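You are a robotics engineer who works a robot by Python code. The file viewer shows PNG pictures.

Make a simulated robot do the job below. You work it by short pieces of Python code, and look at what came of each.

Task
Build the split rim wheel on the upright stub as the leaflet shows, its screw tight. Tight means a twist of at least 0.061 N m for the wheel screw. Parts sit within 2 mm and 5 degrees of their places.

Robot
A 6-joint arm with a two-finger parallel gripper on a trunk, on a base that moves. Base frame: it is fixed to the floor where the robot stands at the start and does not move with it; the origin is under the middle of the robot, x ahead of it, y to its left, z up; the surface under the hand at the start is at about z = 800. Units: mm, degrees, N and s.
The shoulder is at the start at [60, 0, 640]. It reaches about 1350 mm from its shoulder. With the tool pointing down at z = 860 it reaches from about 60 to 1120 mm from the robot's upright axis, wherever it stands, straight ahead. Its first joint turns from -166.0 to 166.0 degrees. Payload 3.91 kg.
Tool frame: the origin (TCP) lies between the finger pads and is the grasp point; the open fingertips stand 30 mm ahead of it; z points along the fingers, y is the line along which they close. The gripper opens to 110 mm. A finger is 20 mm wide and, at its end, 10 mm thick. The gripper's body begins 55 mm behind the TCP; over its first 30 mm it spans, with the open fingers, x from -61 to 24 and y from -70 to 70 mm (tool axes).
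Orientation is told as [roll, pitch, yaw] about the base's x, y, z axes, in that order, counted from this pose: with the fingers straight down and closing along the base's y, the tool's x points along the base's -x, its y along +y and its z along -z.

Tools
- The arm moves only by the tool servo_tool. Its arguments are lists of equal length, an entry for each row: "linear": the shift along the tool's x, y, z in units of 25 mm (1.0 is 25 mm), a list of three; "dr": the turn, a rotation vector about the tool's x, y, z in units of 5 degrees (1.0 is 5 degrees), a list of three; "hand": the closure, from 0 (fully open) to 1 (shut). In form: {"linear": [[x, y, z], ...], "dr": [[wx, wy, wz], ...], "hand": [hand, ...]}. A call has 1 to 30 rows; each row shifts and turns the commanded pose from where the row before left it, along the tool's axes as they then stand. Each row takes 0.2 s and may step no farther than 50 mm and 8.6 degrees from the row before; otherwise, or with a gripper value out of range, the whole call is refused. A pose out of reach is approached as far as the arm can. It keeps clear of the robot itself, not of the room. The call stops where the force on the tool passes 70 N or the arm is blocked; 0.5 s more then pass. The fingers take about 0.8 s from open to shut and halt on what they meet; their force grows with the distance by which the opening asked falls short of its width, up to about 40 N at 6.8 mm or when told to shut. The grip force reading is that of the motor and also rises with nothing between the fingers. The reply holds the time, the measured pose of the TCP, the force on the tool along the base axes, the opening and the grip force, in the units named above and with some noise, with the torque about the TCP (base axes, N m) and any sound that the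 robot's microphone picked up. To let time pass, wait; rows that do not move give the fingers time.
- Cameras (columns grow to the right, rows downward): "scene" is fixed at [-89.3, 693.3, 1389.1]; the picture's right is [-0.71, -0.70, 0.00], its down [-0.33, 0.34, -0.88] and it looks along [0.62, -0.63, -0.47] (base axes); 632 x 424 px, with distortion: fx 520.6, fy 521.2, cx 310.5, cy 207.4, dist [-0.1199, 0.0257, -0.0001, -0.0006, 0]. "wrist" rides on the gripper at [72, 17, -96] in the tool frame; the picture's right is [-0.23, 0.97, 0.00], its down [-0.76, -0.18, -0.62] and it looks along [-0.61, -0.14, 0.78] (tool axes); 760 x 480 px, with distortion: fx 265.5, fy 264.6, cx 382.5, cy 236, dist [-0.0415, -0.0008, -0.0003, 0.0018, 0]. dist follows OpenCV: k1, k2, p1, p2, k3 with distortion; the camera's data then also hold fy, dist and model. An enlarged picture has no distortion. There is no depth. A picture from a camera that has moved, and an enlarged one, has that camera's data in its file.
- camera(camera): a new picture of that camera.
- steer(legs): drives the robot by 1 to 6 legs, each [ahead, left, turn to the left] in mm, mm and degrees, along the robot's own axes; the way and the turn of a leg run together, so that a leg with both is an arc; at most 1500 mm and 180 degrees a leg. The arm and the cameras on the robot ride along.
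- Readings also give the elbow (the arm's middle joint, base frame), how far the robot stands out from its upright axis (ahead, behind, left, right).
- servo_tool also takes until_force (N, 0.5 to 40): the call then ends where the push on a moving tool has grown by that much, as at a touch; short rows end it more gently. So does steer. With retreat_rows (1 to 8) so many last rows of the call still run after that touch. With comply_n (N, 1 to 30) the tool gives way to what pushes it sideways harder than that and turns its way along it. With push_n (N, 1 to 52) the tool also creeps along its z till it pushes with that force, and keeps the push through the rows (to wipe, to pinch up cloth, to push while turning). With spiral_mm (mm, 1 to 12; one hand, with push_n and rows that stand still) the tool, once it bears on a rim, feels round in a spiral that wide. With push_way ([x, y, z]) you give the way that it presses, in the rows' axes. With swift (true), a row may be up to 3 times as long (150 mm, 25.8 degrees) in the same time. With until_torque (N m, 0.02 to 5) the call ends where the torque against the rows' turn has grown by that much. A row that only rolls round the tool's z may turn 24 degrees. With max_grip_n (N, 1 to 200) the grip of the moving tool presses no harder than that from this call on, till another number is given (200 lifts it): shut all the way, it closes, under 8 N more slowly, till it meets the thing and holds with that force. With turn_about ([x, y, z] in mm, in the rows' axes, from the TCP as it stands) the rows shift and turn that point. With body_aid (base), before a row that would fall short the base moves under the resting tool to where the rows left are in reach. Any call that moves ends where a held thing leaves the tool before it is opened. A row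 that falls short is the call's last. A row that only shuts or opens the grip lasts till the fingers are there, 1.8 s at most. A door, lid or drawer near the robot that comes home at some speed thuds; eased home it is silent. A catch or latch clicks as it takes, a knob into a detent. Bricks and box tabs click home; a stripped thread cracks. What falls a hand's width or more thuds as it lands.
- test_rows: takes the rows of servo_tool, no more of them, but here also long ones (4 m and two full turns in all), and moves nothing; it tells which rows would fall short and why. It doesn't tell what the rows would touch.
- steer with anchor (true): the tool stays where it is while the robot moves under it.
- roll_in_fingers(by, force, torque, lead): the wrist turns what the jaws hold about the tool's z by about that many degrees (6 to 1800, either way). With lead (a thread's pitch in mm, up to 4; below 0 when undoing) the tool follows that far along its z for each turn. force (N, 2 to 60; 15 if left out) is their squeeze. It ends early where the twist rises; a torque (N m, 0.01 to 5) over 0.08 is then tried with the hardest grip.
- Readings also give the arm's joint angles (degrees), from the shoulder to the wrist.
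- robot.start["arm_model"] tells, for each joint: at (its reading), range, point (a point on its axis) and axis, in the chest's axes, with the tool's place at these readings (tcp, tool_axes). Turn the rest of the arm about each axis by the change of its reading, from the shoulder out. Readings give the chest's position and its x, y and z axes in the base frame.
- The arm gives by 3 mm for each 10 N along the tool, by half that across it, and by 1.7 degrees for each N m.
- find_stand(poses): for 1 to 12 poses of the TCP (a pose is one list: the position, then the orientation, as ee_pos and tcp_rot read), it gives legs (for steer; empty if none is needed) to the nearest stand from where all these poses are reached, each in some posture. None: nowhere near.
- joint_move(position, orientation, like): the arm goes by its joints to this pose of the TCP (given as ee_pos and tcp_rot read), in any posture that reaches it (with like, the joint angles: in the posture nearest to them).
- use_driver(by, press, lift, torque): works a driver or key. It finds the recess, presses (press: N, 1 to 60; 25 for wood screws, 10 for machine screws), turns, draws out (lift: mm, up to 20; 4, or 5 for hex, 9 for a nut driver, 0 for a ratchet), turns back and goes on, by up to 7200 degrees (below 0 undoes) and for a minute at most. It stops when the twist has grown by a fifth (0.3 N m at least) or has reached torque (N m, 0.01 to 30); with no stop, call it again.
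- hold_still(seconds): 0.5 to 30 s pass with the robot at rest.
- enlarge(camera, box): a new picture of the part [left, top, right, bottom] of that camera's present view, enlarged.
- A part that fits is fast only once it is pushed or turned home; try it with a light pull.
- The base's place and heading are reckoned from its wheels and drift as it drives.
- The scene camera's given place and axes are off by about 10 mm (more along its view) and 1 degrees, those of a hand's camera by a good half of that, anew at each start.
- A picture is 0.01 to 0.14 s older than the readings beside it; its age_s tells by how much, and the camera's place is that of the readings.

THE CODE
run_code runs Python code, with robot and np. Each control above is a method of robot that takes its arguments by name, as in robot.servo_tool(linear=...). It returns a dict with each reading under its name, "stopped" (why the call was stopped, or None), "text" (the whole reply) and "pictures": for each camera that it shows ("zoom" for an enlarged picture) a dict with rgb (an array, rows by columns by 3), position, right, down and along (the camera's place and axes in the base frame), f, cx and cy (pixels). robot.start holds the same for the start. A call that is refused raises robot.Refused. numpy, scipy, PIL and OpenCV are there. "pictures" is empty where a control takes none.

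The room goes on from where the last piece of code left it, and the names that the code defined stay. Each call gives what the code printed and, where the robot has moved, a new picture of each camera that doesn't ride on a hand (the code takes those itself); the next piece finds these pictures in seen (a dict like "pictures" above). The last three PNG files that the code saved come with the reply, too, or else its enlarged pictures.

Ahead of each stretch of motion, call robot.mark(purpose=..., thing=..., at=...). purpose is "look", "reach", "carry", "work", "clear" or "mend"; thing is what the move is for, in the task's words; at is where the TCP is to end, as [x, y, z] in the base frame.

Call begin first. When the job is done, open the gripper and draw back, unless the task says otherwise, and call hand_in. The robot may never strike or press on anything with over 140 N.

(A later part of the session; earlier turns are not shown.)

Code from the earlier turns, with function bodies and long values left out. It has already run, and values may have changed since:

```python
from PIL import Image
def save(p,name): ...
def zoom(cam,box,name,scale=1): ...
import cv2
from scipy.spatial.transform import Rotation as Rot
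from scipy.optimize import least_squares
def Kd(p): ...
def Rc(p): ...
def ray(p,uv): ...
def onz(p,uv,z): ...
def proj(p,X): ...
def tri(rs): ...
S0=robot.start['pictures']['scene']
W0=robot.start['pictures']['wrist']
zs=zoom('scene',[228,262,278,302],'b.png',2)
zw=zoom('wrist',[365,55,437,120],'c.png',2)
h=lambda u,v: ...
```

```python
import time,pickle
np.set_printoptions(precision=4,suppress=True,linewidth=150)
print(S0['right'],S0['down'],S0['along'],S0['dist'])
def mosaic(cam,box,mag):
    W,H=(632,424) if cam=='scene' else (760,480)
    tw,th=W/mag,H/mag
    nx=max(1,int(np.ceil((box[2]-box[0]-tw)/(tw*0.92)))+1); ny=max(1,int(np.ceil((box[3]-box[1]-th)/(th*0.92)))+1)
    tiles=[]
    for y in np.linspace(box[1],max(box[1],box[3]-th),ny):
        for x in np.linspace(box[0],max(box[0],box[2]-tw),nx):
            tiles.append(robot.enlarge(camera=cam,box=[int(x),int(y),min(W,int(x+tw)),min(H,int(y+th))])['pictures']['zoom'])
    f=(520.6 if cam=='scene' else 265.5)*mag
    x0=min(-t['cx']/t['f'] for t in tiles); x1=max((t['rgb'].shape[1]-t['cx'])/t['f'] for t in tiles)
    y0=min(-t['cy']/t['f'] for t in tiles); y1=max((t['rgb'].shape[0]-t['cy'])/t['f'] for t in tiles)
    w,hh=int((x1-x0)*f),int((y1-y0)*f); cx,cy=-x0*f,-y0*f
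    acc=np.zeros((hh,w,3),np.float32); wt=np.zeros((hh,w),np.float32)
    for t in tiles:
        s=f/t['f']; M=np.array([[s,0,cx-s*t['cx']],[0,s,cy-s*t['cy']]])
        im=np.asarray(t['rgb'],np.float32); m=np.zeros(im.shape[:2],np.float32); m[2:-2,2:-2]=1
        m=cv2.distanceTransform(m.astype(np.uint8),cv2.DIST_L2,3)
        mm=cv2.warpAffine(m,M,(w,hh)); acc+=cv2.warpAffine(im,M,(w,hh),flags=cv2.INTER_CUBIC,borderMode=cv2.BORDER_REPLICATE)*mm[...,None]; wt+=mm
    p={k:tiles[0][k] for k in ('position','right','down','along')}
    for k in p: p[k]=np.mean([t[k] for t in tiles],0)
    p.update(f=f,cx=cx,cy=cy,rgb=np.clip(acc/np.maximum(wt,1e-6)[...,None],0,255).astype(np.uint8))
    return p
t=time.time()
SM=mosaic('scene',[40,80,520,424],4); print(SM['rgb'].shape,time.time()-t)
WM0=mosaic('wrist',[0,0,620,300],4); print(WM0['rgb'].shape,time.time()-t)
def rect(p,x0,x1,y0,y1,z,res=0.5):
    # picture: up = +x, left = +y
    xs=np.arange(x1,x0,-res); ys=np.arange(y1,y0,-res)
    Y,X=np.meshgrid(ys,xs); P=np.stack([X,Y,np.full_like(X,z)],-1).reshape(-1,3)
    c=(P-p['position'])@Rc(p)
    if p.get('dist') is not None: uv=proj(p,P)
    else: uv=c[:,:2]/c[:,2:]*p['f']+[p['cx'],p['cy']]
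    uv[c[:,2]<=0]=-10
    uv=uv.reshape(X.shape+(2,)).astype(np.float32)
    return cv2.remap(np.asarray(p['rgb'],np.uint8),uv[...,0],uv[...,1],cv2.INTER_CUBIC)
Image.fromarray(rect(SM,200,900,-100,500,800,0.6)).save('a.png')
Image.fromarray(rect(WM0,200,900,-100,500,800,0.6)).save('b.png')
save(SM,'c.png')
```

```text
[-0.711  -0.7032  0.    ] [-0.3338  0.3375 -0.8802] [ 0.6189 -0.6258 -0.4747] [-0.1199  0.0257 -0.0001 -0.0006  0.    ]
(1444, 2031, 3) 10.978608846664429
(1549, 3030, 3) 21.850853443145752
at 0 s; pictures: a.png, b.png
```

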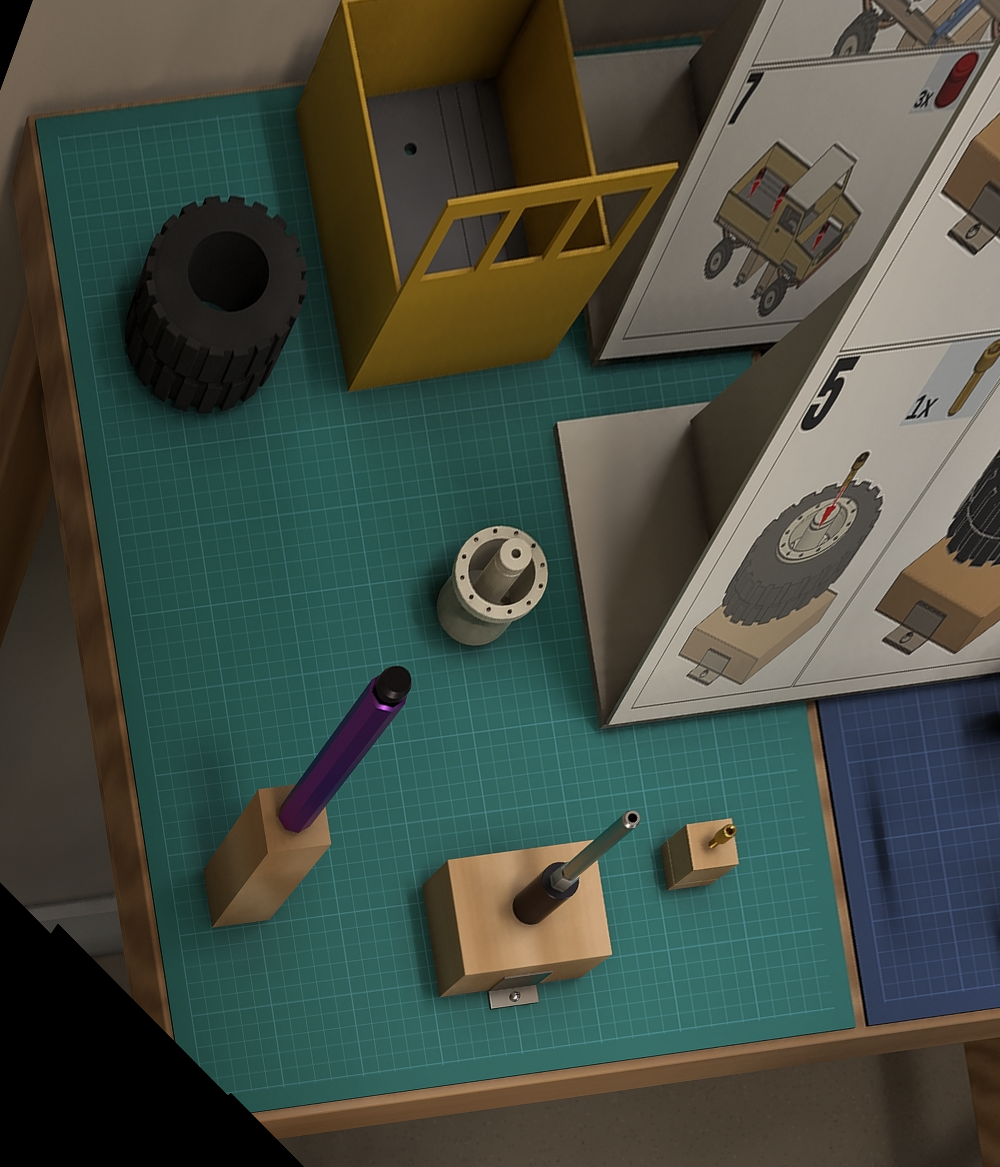

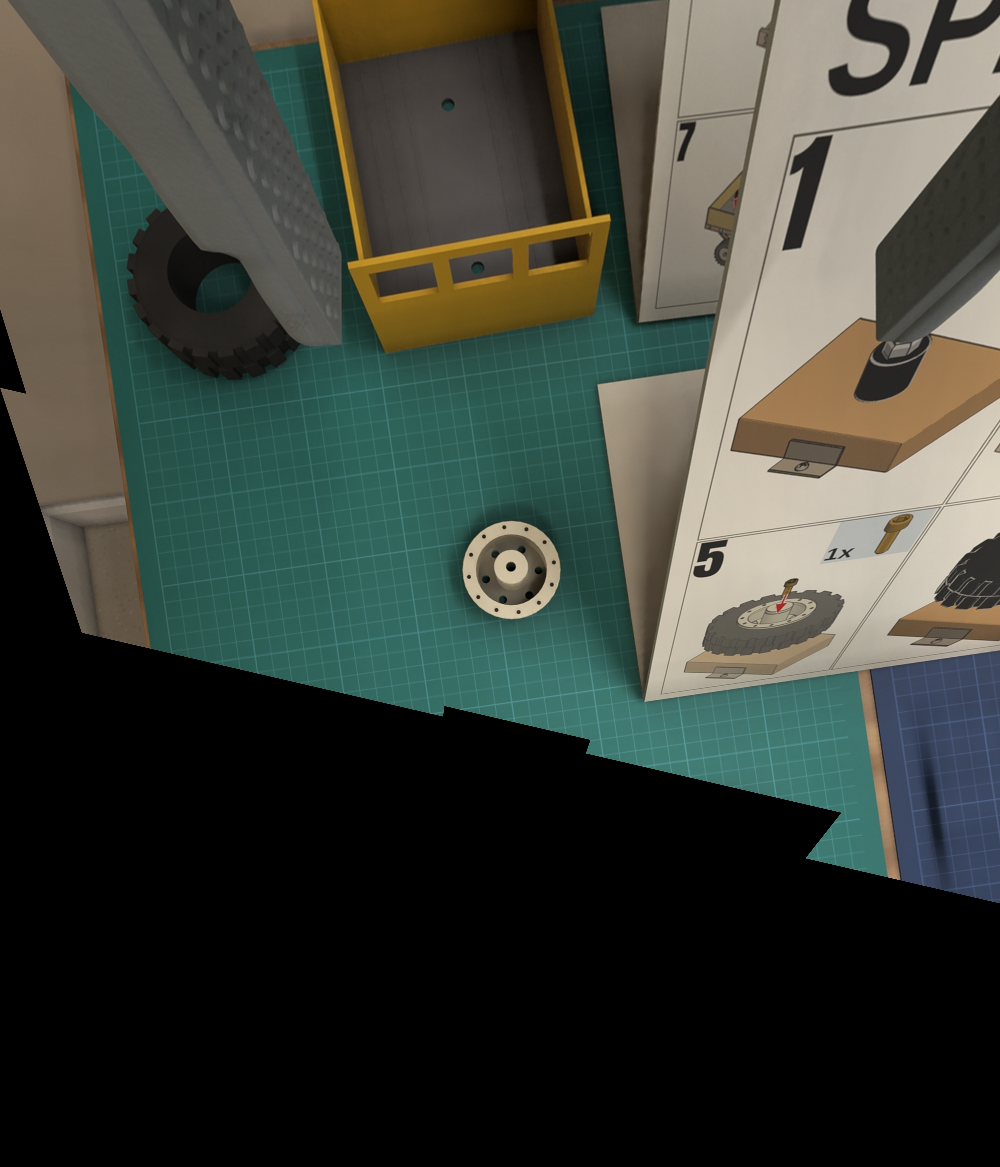

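```python
from scipy import ndimage as ndi
def withpose(p,R,t):
    q=dict(p); q.update(position=np.array(t,float),right=R[:,0].copy(),down=R[:,1].copy(),along=R[:,2].copy()); return q
def Rz(a): return Rot.from_euler('z',a,degrees=True).as_matrix()
def tomat(p,o,a): return withpose(p,Rz(a).T@Rc(p),Rz(a).T@(p['position']-np.array(o)))
def gridobs(p,box,col='green',res=0.25,P=30,step=20,minq=0.5):
    x0,x1,y0,y1=box; im=rect(p,x0,x1,y0,y1,0,res); hsv=cv2.cvtColor(im,cv2.COLOR_RGB2HSV)
    if col=='green': m=(hsv[...,0]>72)&(hsv[...,0]<100)&(hsv[...,1]>60)&(hsv[...,2]>35)
    else: m=(hsv[...,0]>102)&(hsv[...,0]<122)&(hsv[...,1]>60)&(hsv[...,2]>35)
    m=ndi.binary_erosion(m,iterations=int(2/res))
    g=np.log(im.astype(float).sum(2)+10); g=ndi.gaussian_filter(g,0.25/res)-ndi.gaussian_filter(g,1.2/res)
    xs=np.arange(x1,x0,-res); ys=np.arange(y1,y0,-res); n=int(P/res); out=[]
    sh=np.arange(-5,5,0.02)
    def ph(prof,c):
        d=(c[None,:]-sh[:,None]+5)%10-5; T=np.exp(-d**2/(2*.45**2))-0.35*np.exp(-d**2/(2*1.3**2)); T-=T.mean(1,keepdims=True)
        prof=prof-prof.mean(); s=T@prof/np.linalg.norm(T,axis=1)/(np.linalg.norm(prof)+1e-9); k=s.argmax(); return sh[k],s[k]
    for i in range(0,len(xs)-n+1,int(step/res)):
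        for j in range(0,len(ys)-n+1,int(step/res)):
            if m[i:i+n,j:j+n].mean()<0.995: continue
            G=g[i:i+n,j:j+n]; dx,qx=ph(G.mean(1),xs[i:i+n]); dy,qy=ph(G.mean(0),ys[j:j+n])
            if min(qx,qy)>minq: out.append([xs[i:i+n].mean(),ys[j:j+n].mean(),dx,dy])
    return np.array(out)
def pin(p,X):
    c=(np.atleast_2d(X)-p['position'])@Rc(p); return c[:,:2]/c[:,2:]
def fitpose(p,o,prior=0.):
    X=np.c_[o[:,:2],np.zeros(len(o))]; n=pin(p,X+np.c_[o[:,2:],np.zeros(len(o))]); R0=Rc(p); t0=p['position']
    d=np.c_[n,np.ones(len(n))]
    def f(x):
        R=Rot.from_rotvec(x[:3]).as_matrix()@R0; t=t0+x[3:]; v=d@R.T; Q=t-v*t[2]/v[:,2:]
        return np.r_[(Q-X)[:,:2].ravel(),prior*x[:3]*57,prior*x[3:]/10]
    s=least_squares(f,np.zeros(6),loss='soft_l1',f_scale=0.15,x_scale=[.001]*3+[1]*3)
    q=withpose(p,Rot.from_rotvec(s.x[:3]).as_matrix()@R0,t0+s.x[3:]); q['obs']=(X,n)
    return q,np.median(np.abs(s.fun[:-6]))
def gridfit(p,seed,box,col='green',rads=(50,90,150,250,700,700),verbose=False,**kw):
    for rad in rads:
        b=[max(box[0],np.floor((seed[0]-rad)/10)*10+5),min(box[1],np.floor((seed[0]+rad)/10)*10+5),max(box[2],np.floor((seed[1]-rad)/10)*10+5),min(box[3],np.floor((seed[1]+rad)/10)*10+5)]
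        o=gridobs(p,b,col,**kw)
        if len(o)<3: continue
        p,e=fitpose(p,o,0.1 if rad<200 else 0.001)
        if verbose: print(rad,len(o),np.median(o[:,2:],0),e)
    print('grid',len(o),round(e,3)); return p
GB=[-555,-5,-405,-5]
oS=np.array([900-132*.6,500-58*.6,800]); 
sm=tomat(SM,oS,8.0); sm=gridfit(sm,(-30,-50),GB,verbose=True)
print(sm['position'],Rc(sm))
Image.fromarray(rect(sm,-600,30,-520,30,0,0.5)).save('a.png')
bed=onz(sm,proj(SM,[900-391*.6,500-350*.6,800])[0],0); print(bed)
bw=np.array([900-352*.6,500-386*.6,800]); oW=bw-Rz(8.5)@bed
wm=tomat(WM0,oW,8.5); wm=gridfit(wm,(bed[0]-30,bed[1]),GB,verbose=True)
Image.fromarray(rect(wm,-600,30,-520,30,0,0.5)).save('b.png')
for a,b in ((SM,sm),(WM0,wm)):
    R=Rc(a)@Rc(b).T; print(Rot.from_matrix(R).as_euler('xyz',degrees=True),a['position']-R@b['position'],b['position'])
```

```text
250 31 [2.98 0.46] 0.25089849262576536
700 39 [ 0.46 -0.  ] 0.35474940385606146
700 45 [-0.   -0.14] 0.5061665541369393
grid 45 0.506
[-898.8156  351.5178  576.4668] [[-0.7979 -0.261   0.5434]
 [-0.6024  0.3793 -0.7023]
 [-0.0228 -0.8877 -0.4598]]
[-179.3796 -154.4264    0.    ]
50 6 [0.25 1.14] 0.019960895170697768
90 29 [-0.02 -0.  ] 0.03497891014029619
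150 73 [-0.   -0.02] 0.03295278069420249
250 94 [-0.02 -0.01] 0.045460601415001634
700 100 [-0.02 -0.02] 0.04428286669936199
700 100 [-0.02 -0.01] 0.03973874748312767
grid 100 0.04
[-0.0265  1.6183  7.642 ] [831.8279 461.9562 787.6421] [-898.8156  351.5178  576.4668]
[-0.1989  0.1854  8.2727] [845.9303 448.9318 794.5571] [-386.6331 -212.3805  376.2588]
at 0 s; pictures: a.png, b.png
```

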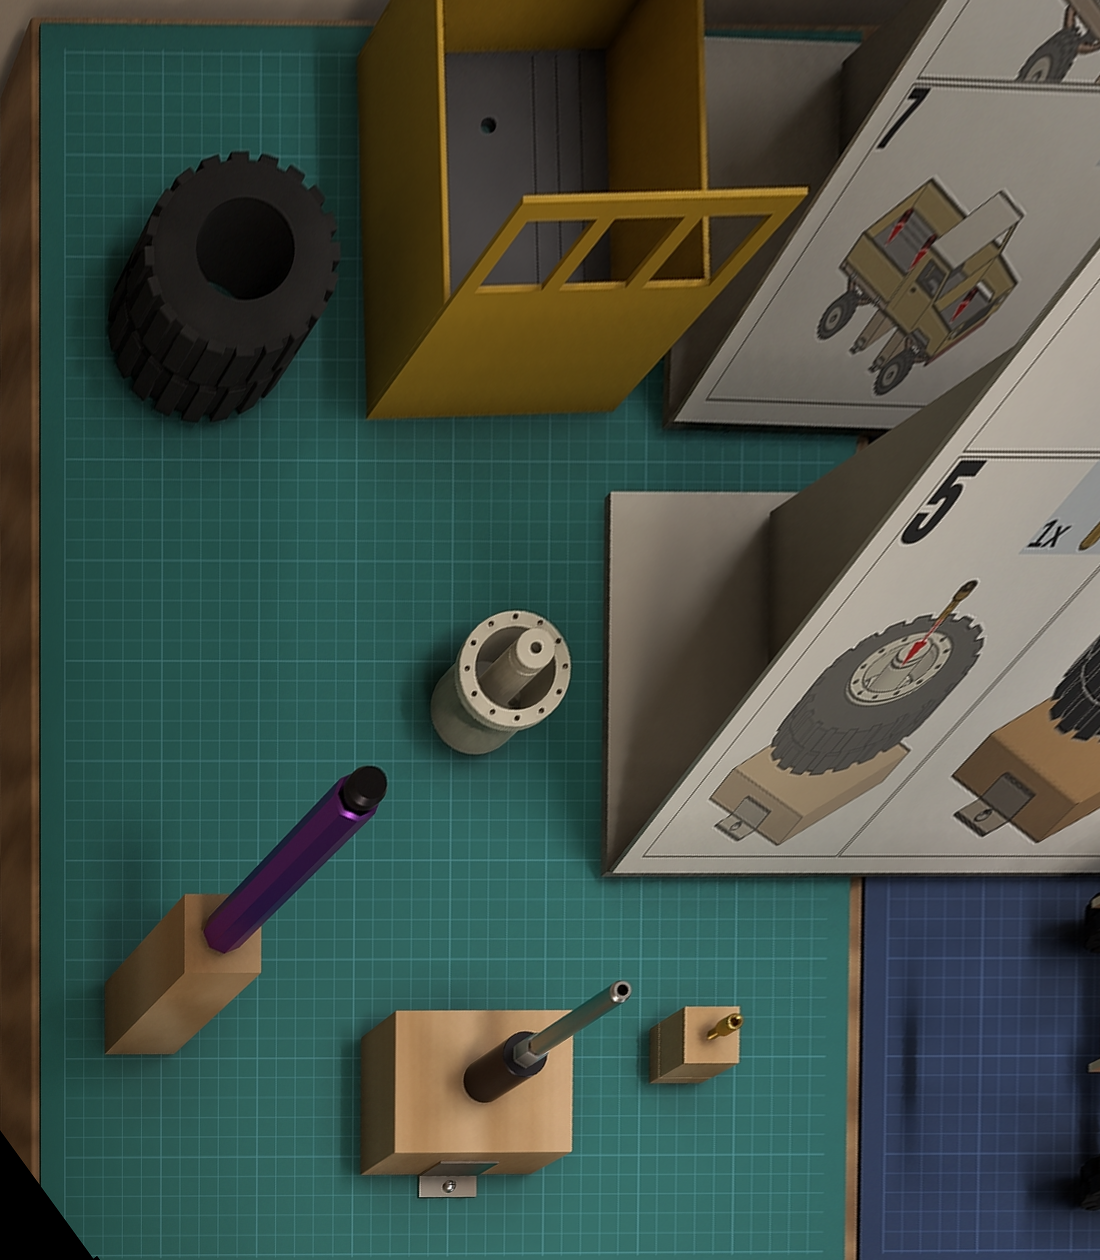

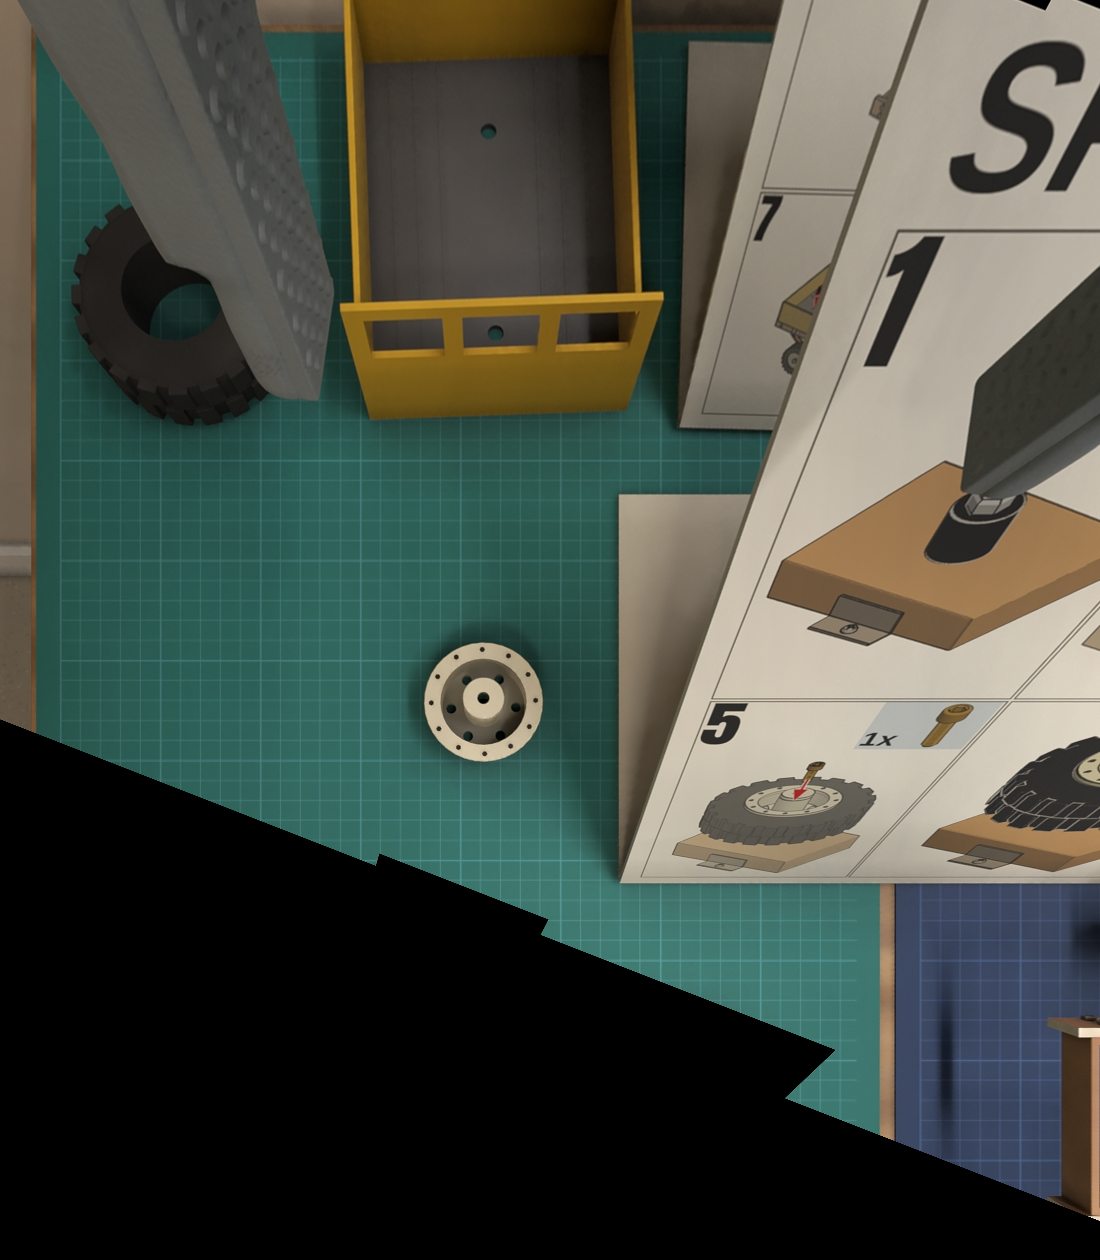

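```python
C=np.array([[65,52,0,0],[368,419,-179.5,-155],[612,411,-174.5,-283.5],[604,877,-411.5,-279.5],[65,460,-200,0],[65,661,-300,0],[65,1153,-550,0],[737,1057,-500,-350],[737,1153,-550,-350]],float)
o=np.c_[C[:,2:],30-C[:,1]*.5-C[:,2],30-C[:,0]*.5-C[:,3]]
sm,e=fitpose(sm,o); print(e)
sm=gridfit(sm,(-300,-100),[-595,-5,-405,-5],rads=(700,700,700),verbose=True)
Image.fromarray(rect(sm,-620,30,-520,30,0,0.5)).save('a.png')
Image.fromarray(rect(sm,-640,-40,-950,-400,0,0.5)).save('b.png')
Image.fromarray(rect(wm,-640,-40,-950,-400,0,0.5)).save('c.png')
for a,b in ((SM,sm),(WM0,wm)):
    R=Rc(a)@Rc(b).T; print(Rot.from_matrix(R).as_euler('xyz',degrees=True),a['position']-R@b['position'],b['position'])
def like(p,q): return withpose(p,Rc(q),q['position'])
print(tri([ray(like(zs,sm),h(604,265)),ray(like(zw,wm),h(765,527))]))
```

```text
0.23401598371981436
700 148 [-0.52  0.7 ] 0.04267918932481507
700 148 [-0.02 -0.  ] 0.04048583006738227
700 148 [-0.02 -0.  ] 0.040236119364749356
grid 148 0.04
[0.8427 0.3829 8.3918] [843.5092 458.6295 782.8689] [-892.6056  377.0816  594.7975]
[-0.1989  0.1854  8.2727] [845.9303 448.9318 794.5571] [-386.6331 -212.3805  376.2588]
(array([-324.3192, -211.6199,   30.7249]), [np.float64(0.10086940784393374), np.float64(0.1008694078439363)])
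at 0 s; pictures: a.png, b.png, c.png
```

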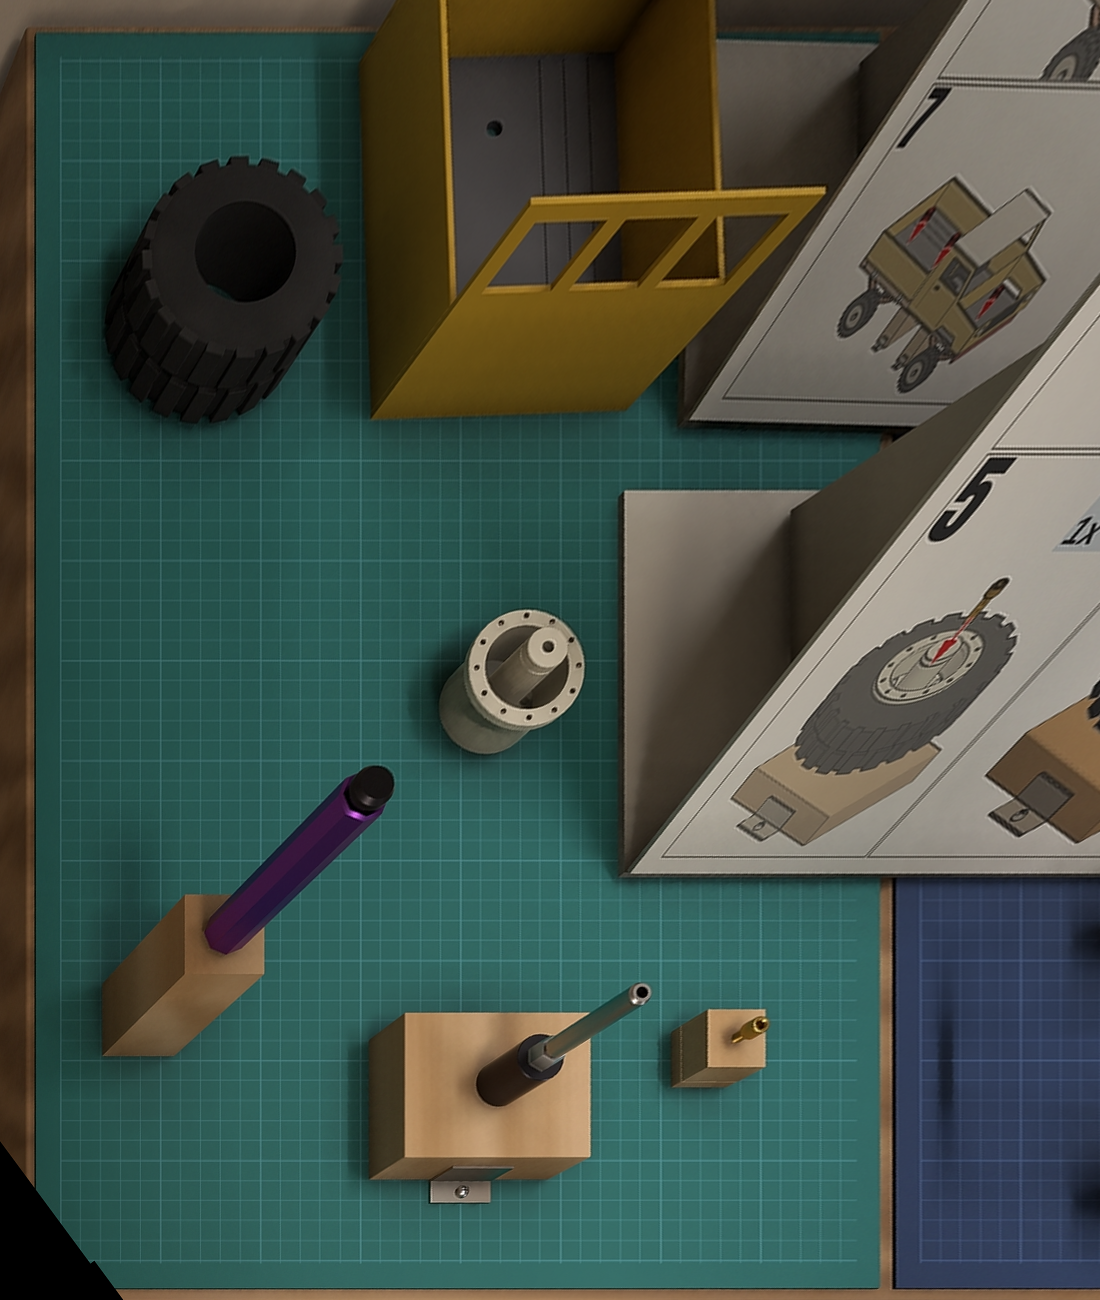

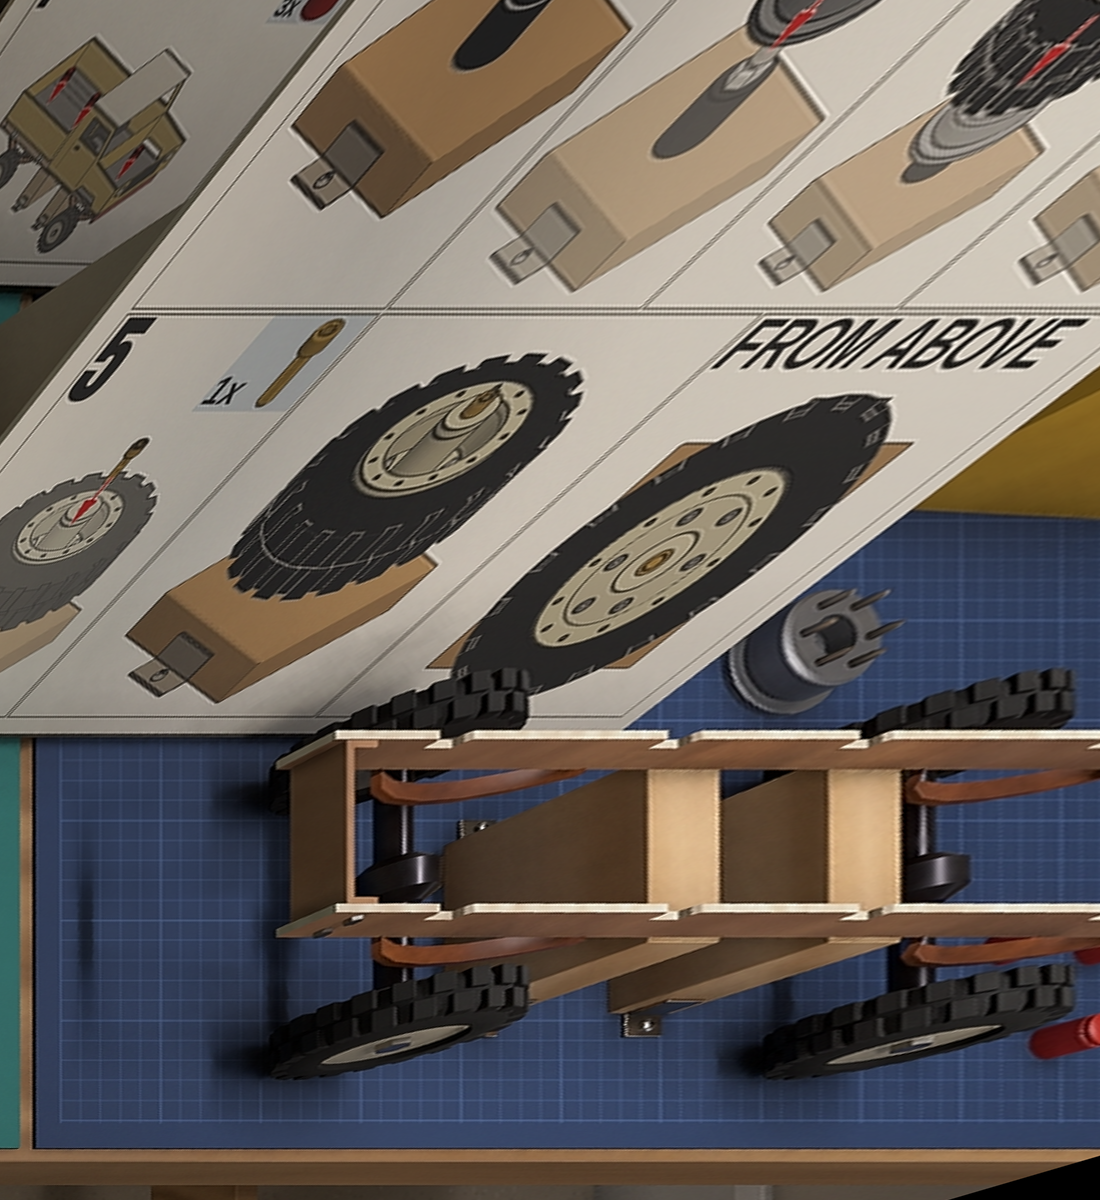

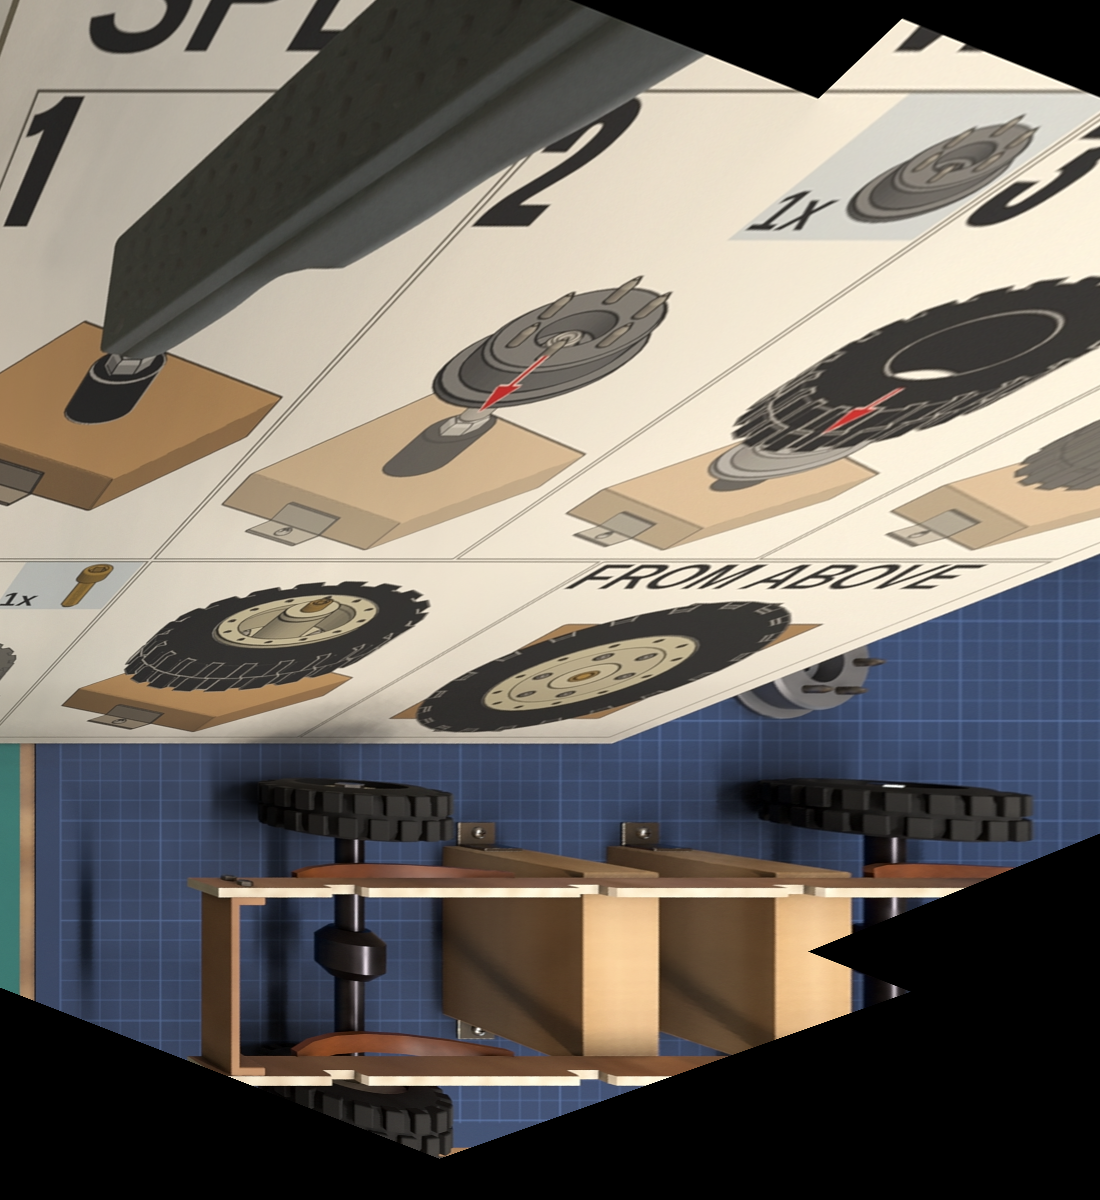

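```python
zg=zoom('scene',[185,20,305,180],'a.png',2)
zg2=zoom('scene',[200,115,295,178],'b.png',2)
zg3=zoom('wrist',[230,140,540,280],'c.png',2)
```

```text
at 0 s; pictures: a.png, b.png, c.png
```

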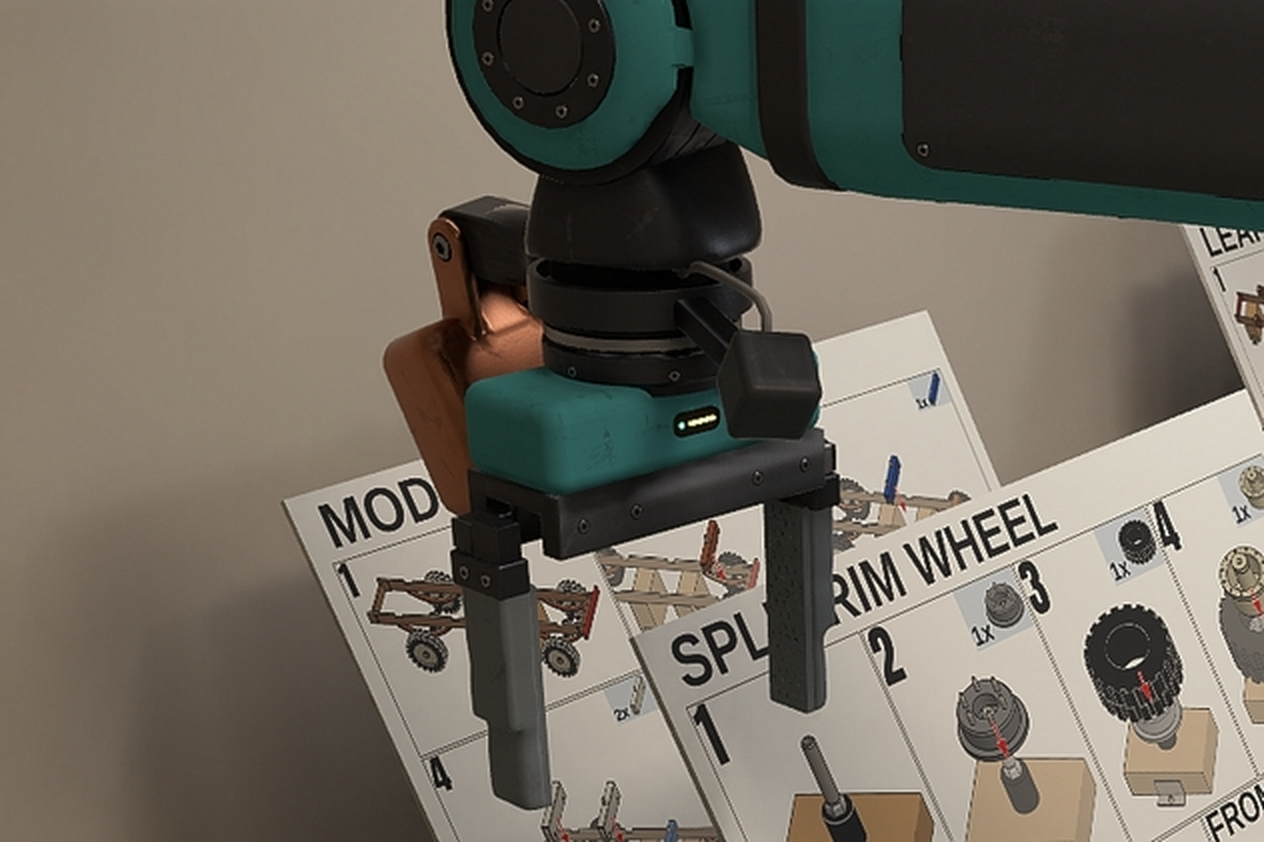

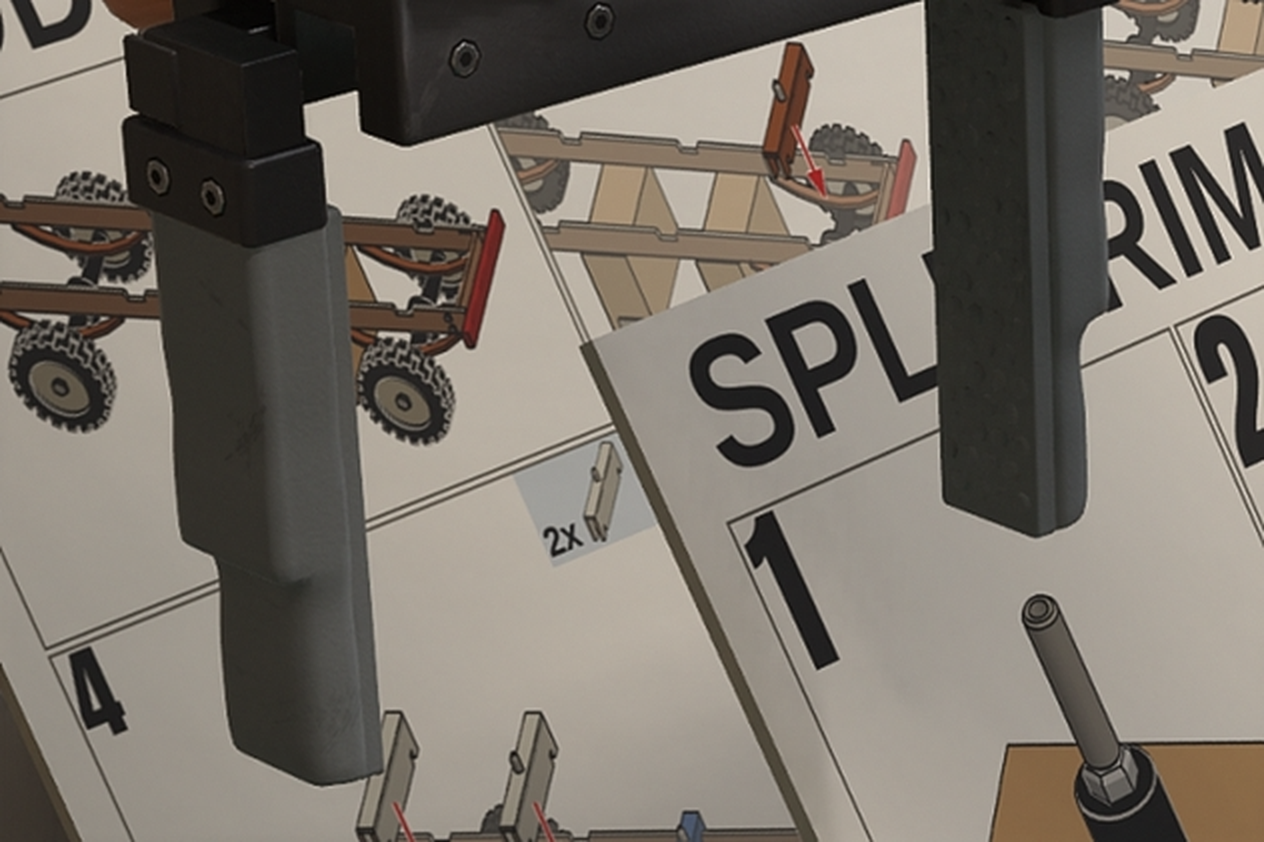

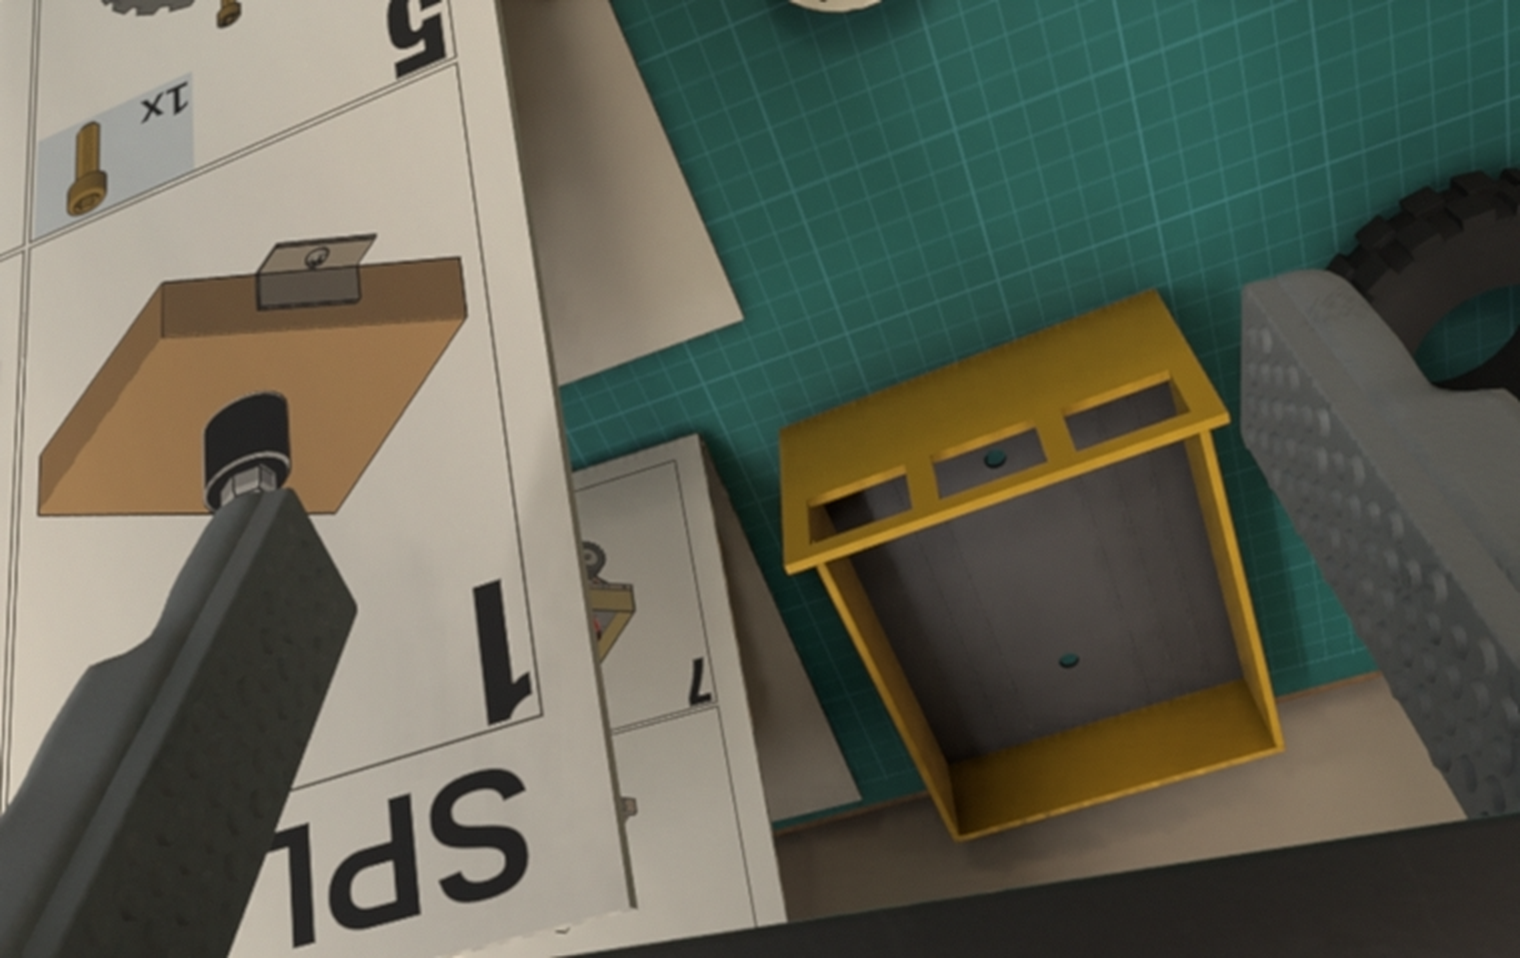

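```python
np.set_printoptions(precision=2,suppress=True,linewidth=150)
A=like(zg2,sm);B=like(zg3,wm)
f1=tri([ray(A,h(1037,537)),ray(B,h(290,488))]);f2=tri([ray(A,h(943,502)),ray(B,h(357,609))]);f3=tri([ray(A,h(383,772)),ray(B,h(1243,289))])
f4=onz(B,h(1242,437),f3[0][2])
print(f1,f2,f3,f4,np.linalg.norm(f1[0]-f3[0]),np.linalg.norm(f1[0]-f2[0]))
tipc=(f1[0]+f2[0]+f3[0]+f4)/4; d=f3[0]+f4-f1[0]-f2[0]; print(tipc,np.degrees(np.arctan2(-d[0],d[1])))
print('origin',np.array([567.4,165.9,1046.8])-Rz(8.3)@tipc)
s0=like(S0,sm); w0=like(W0,wm); G=like(zg,sm)
for a,b in (((584,526),(567,303)),((637,511),(473,318)),((758,478),(274,345)),((805,465),(207,352))):
    X,e=tri([ray(G,h(*a)),ray(w0,b)]); print(Rz(8.3)@(X-tipc),e[0])
print('leaf top L',tri([ray(s0,(245,141)),ray(w0,(357,305))]))
print('leaf top R',tri([ray(s0,(364,93)),ray(w0,(31,374))]))
print('leaf bot R',tri([ray(s0,(411,206)),ray(w0,(86,165))]))
zst=zoom('scene',[318,288,358,332],'a.png',2)
zi=zoom('scene',[395,170,430,200],'b.png',2)
ziw=zoom('wrist',[40,175,100,225],'c.png',2)
```

```text
(array([-327.59, -294.53,  246.58]), [np.float64(0.03234084779315418), np.float64(0.03234084779316898)]) (array([-308.34, -297.39,  246.28]), [np.float64(0.005271943391430742), np.float64(0.005271943391547333)]) (array([-311.71, -183.7 ,  246.4 ]), [np.float64(0.21612173515273225), np.float64(0.21612173515269784)]) [-292.53 -186.28  246.4 ] 111.96319114527354 19.465981329063492
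[-310.04 -240.48  246.41] -8.126828868684933
origin [839.48 448.61 800.39]
[-23.94  46.09  94.36] 0.17103167945750739
[-23.92  25.3   94.58] 0.106713312597377
[-23.21 -25.25  94.38] 0.028288920903378933
[-23.8  -45.26  94.64] 0.0035696657716114146
leaf top L (array([-255.09, -283.9 ,  262.45]), [np.float64(2.984814609162197), np.float64(2.9848146091623056)])
leaf top R (array([-258.37, -709.62,  260.89]), [np.float64(0.16904794231010267), np.float64(0.16904794231006998)])
leaf bot R (array([-411.96, -707.52,   -2.31]), [np.float64(0.5149426602582798), np.float64(0.5149426602584023)])
at 0 s; pictures: a.png, b.png, c.png
```

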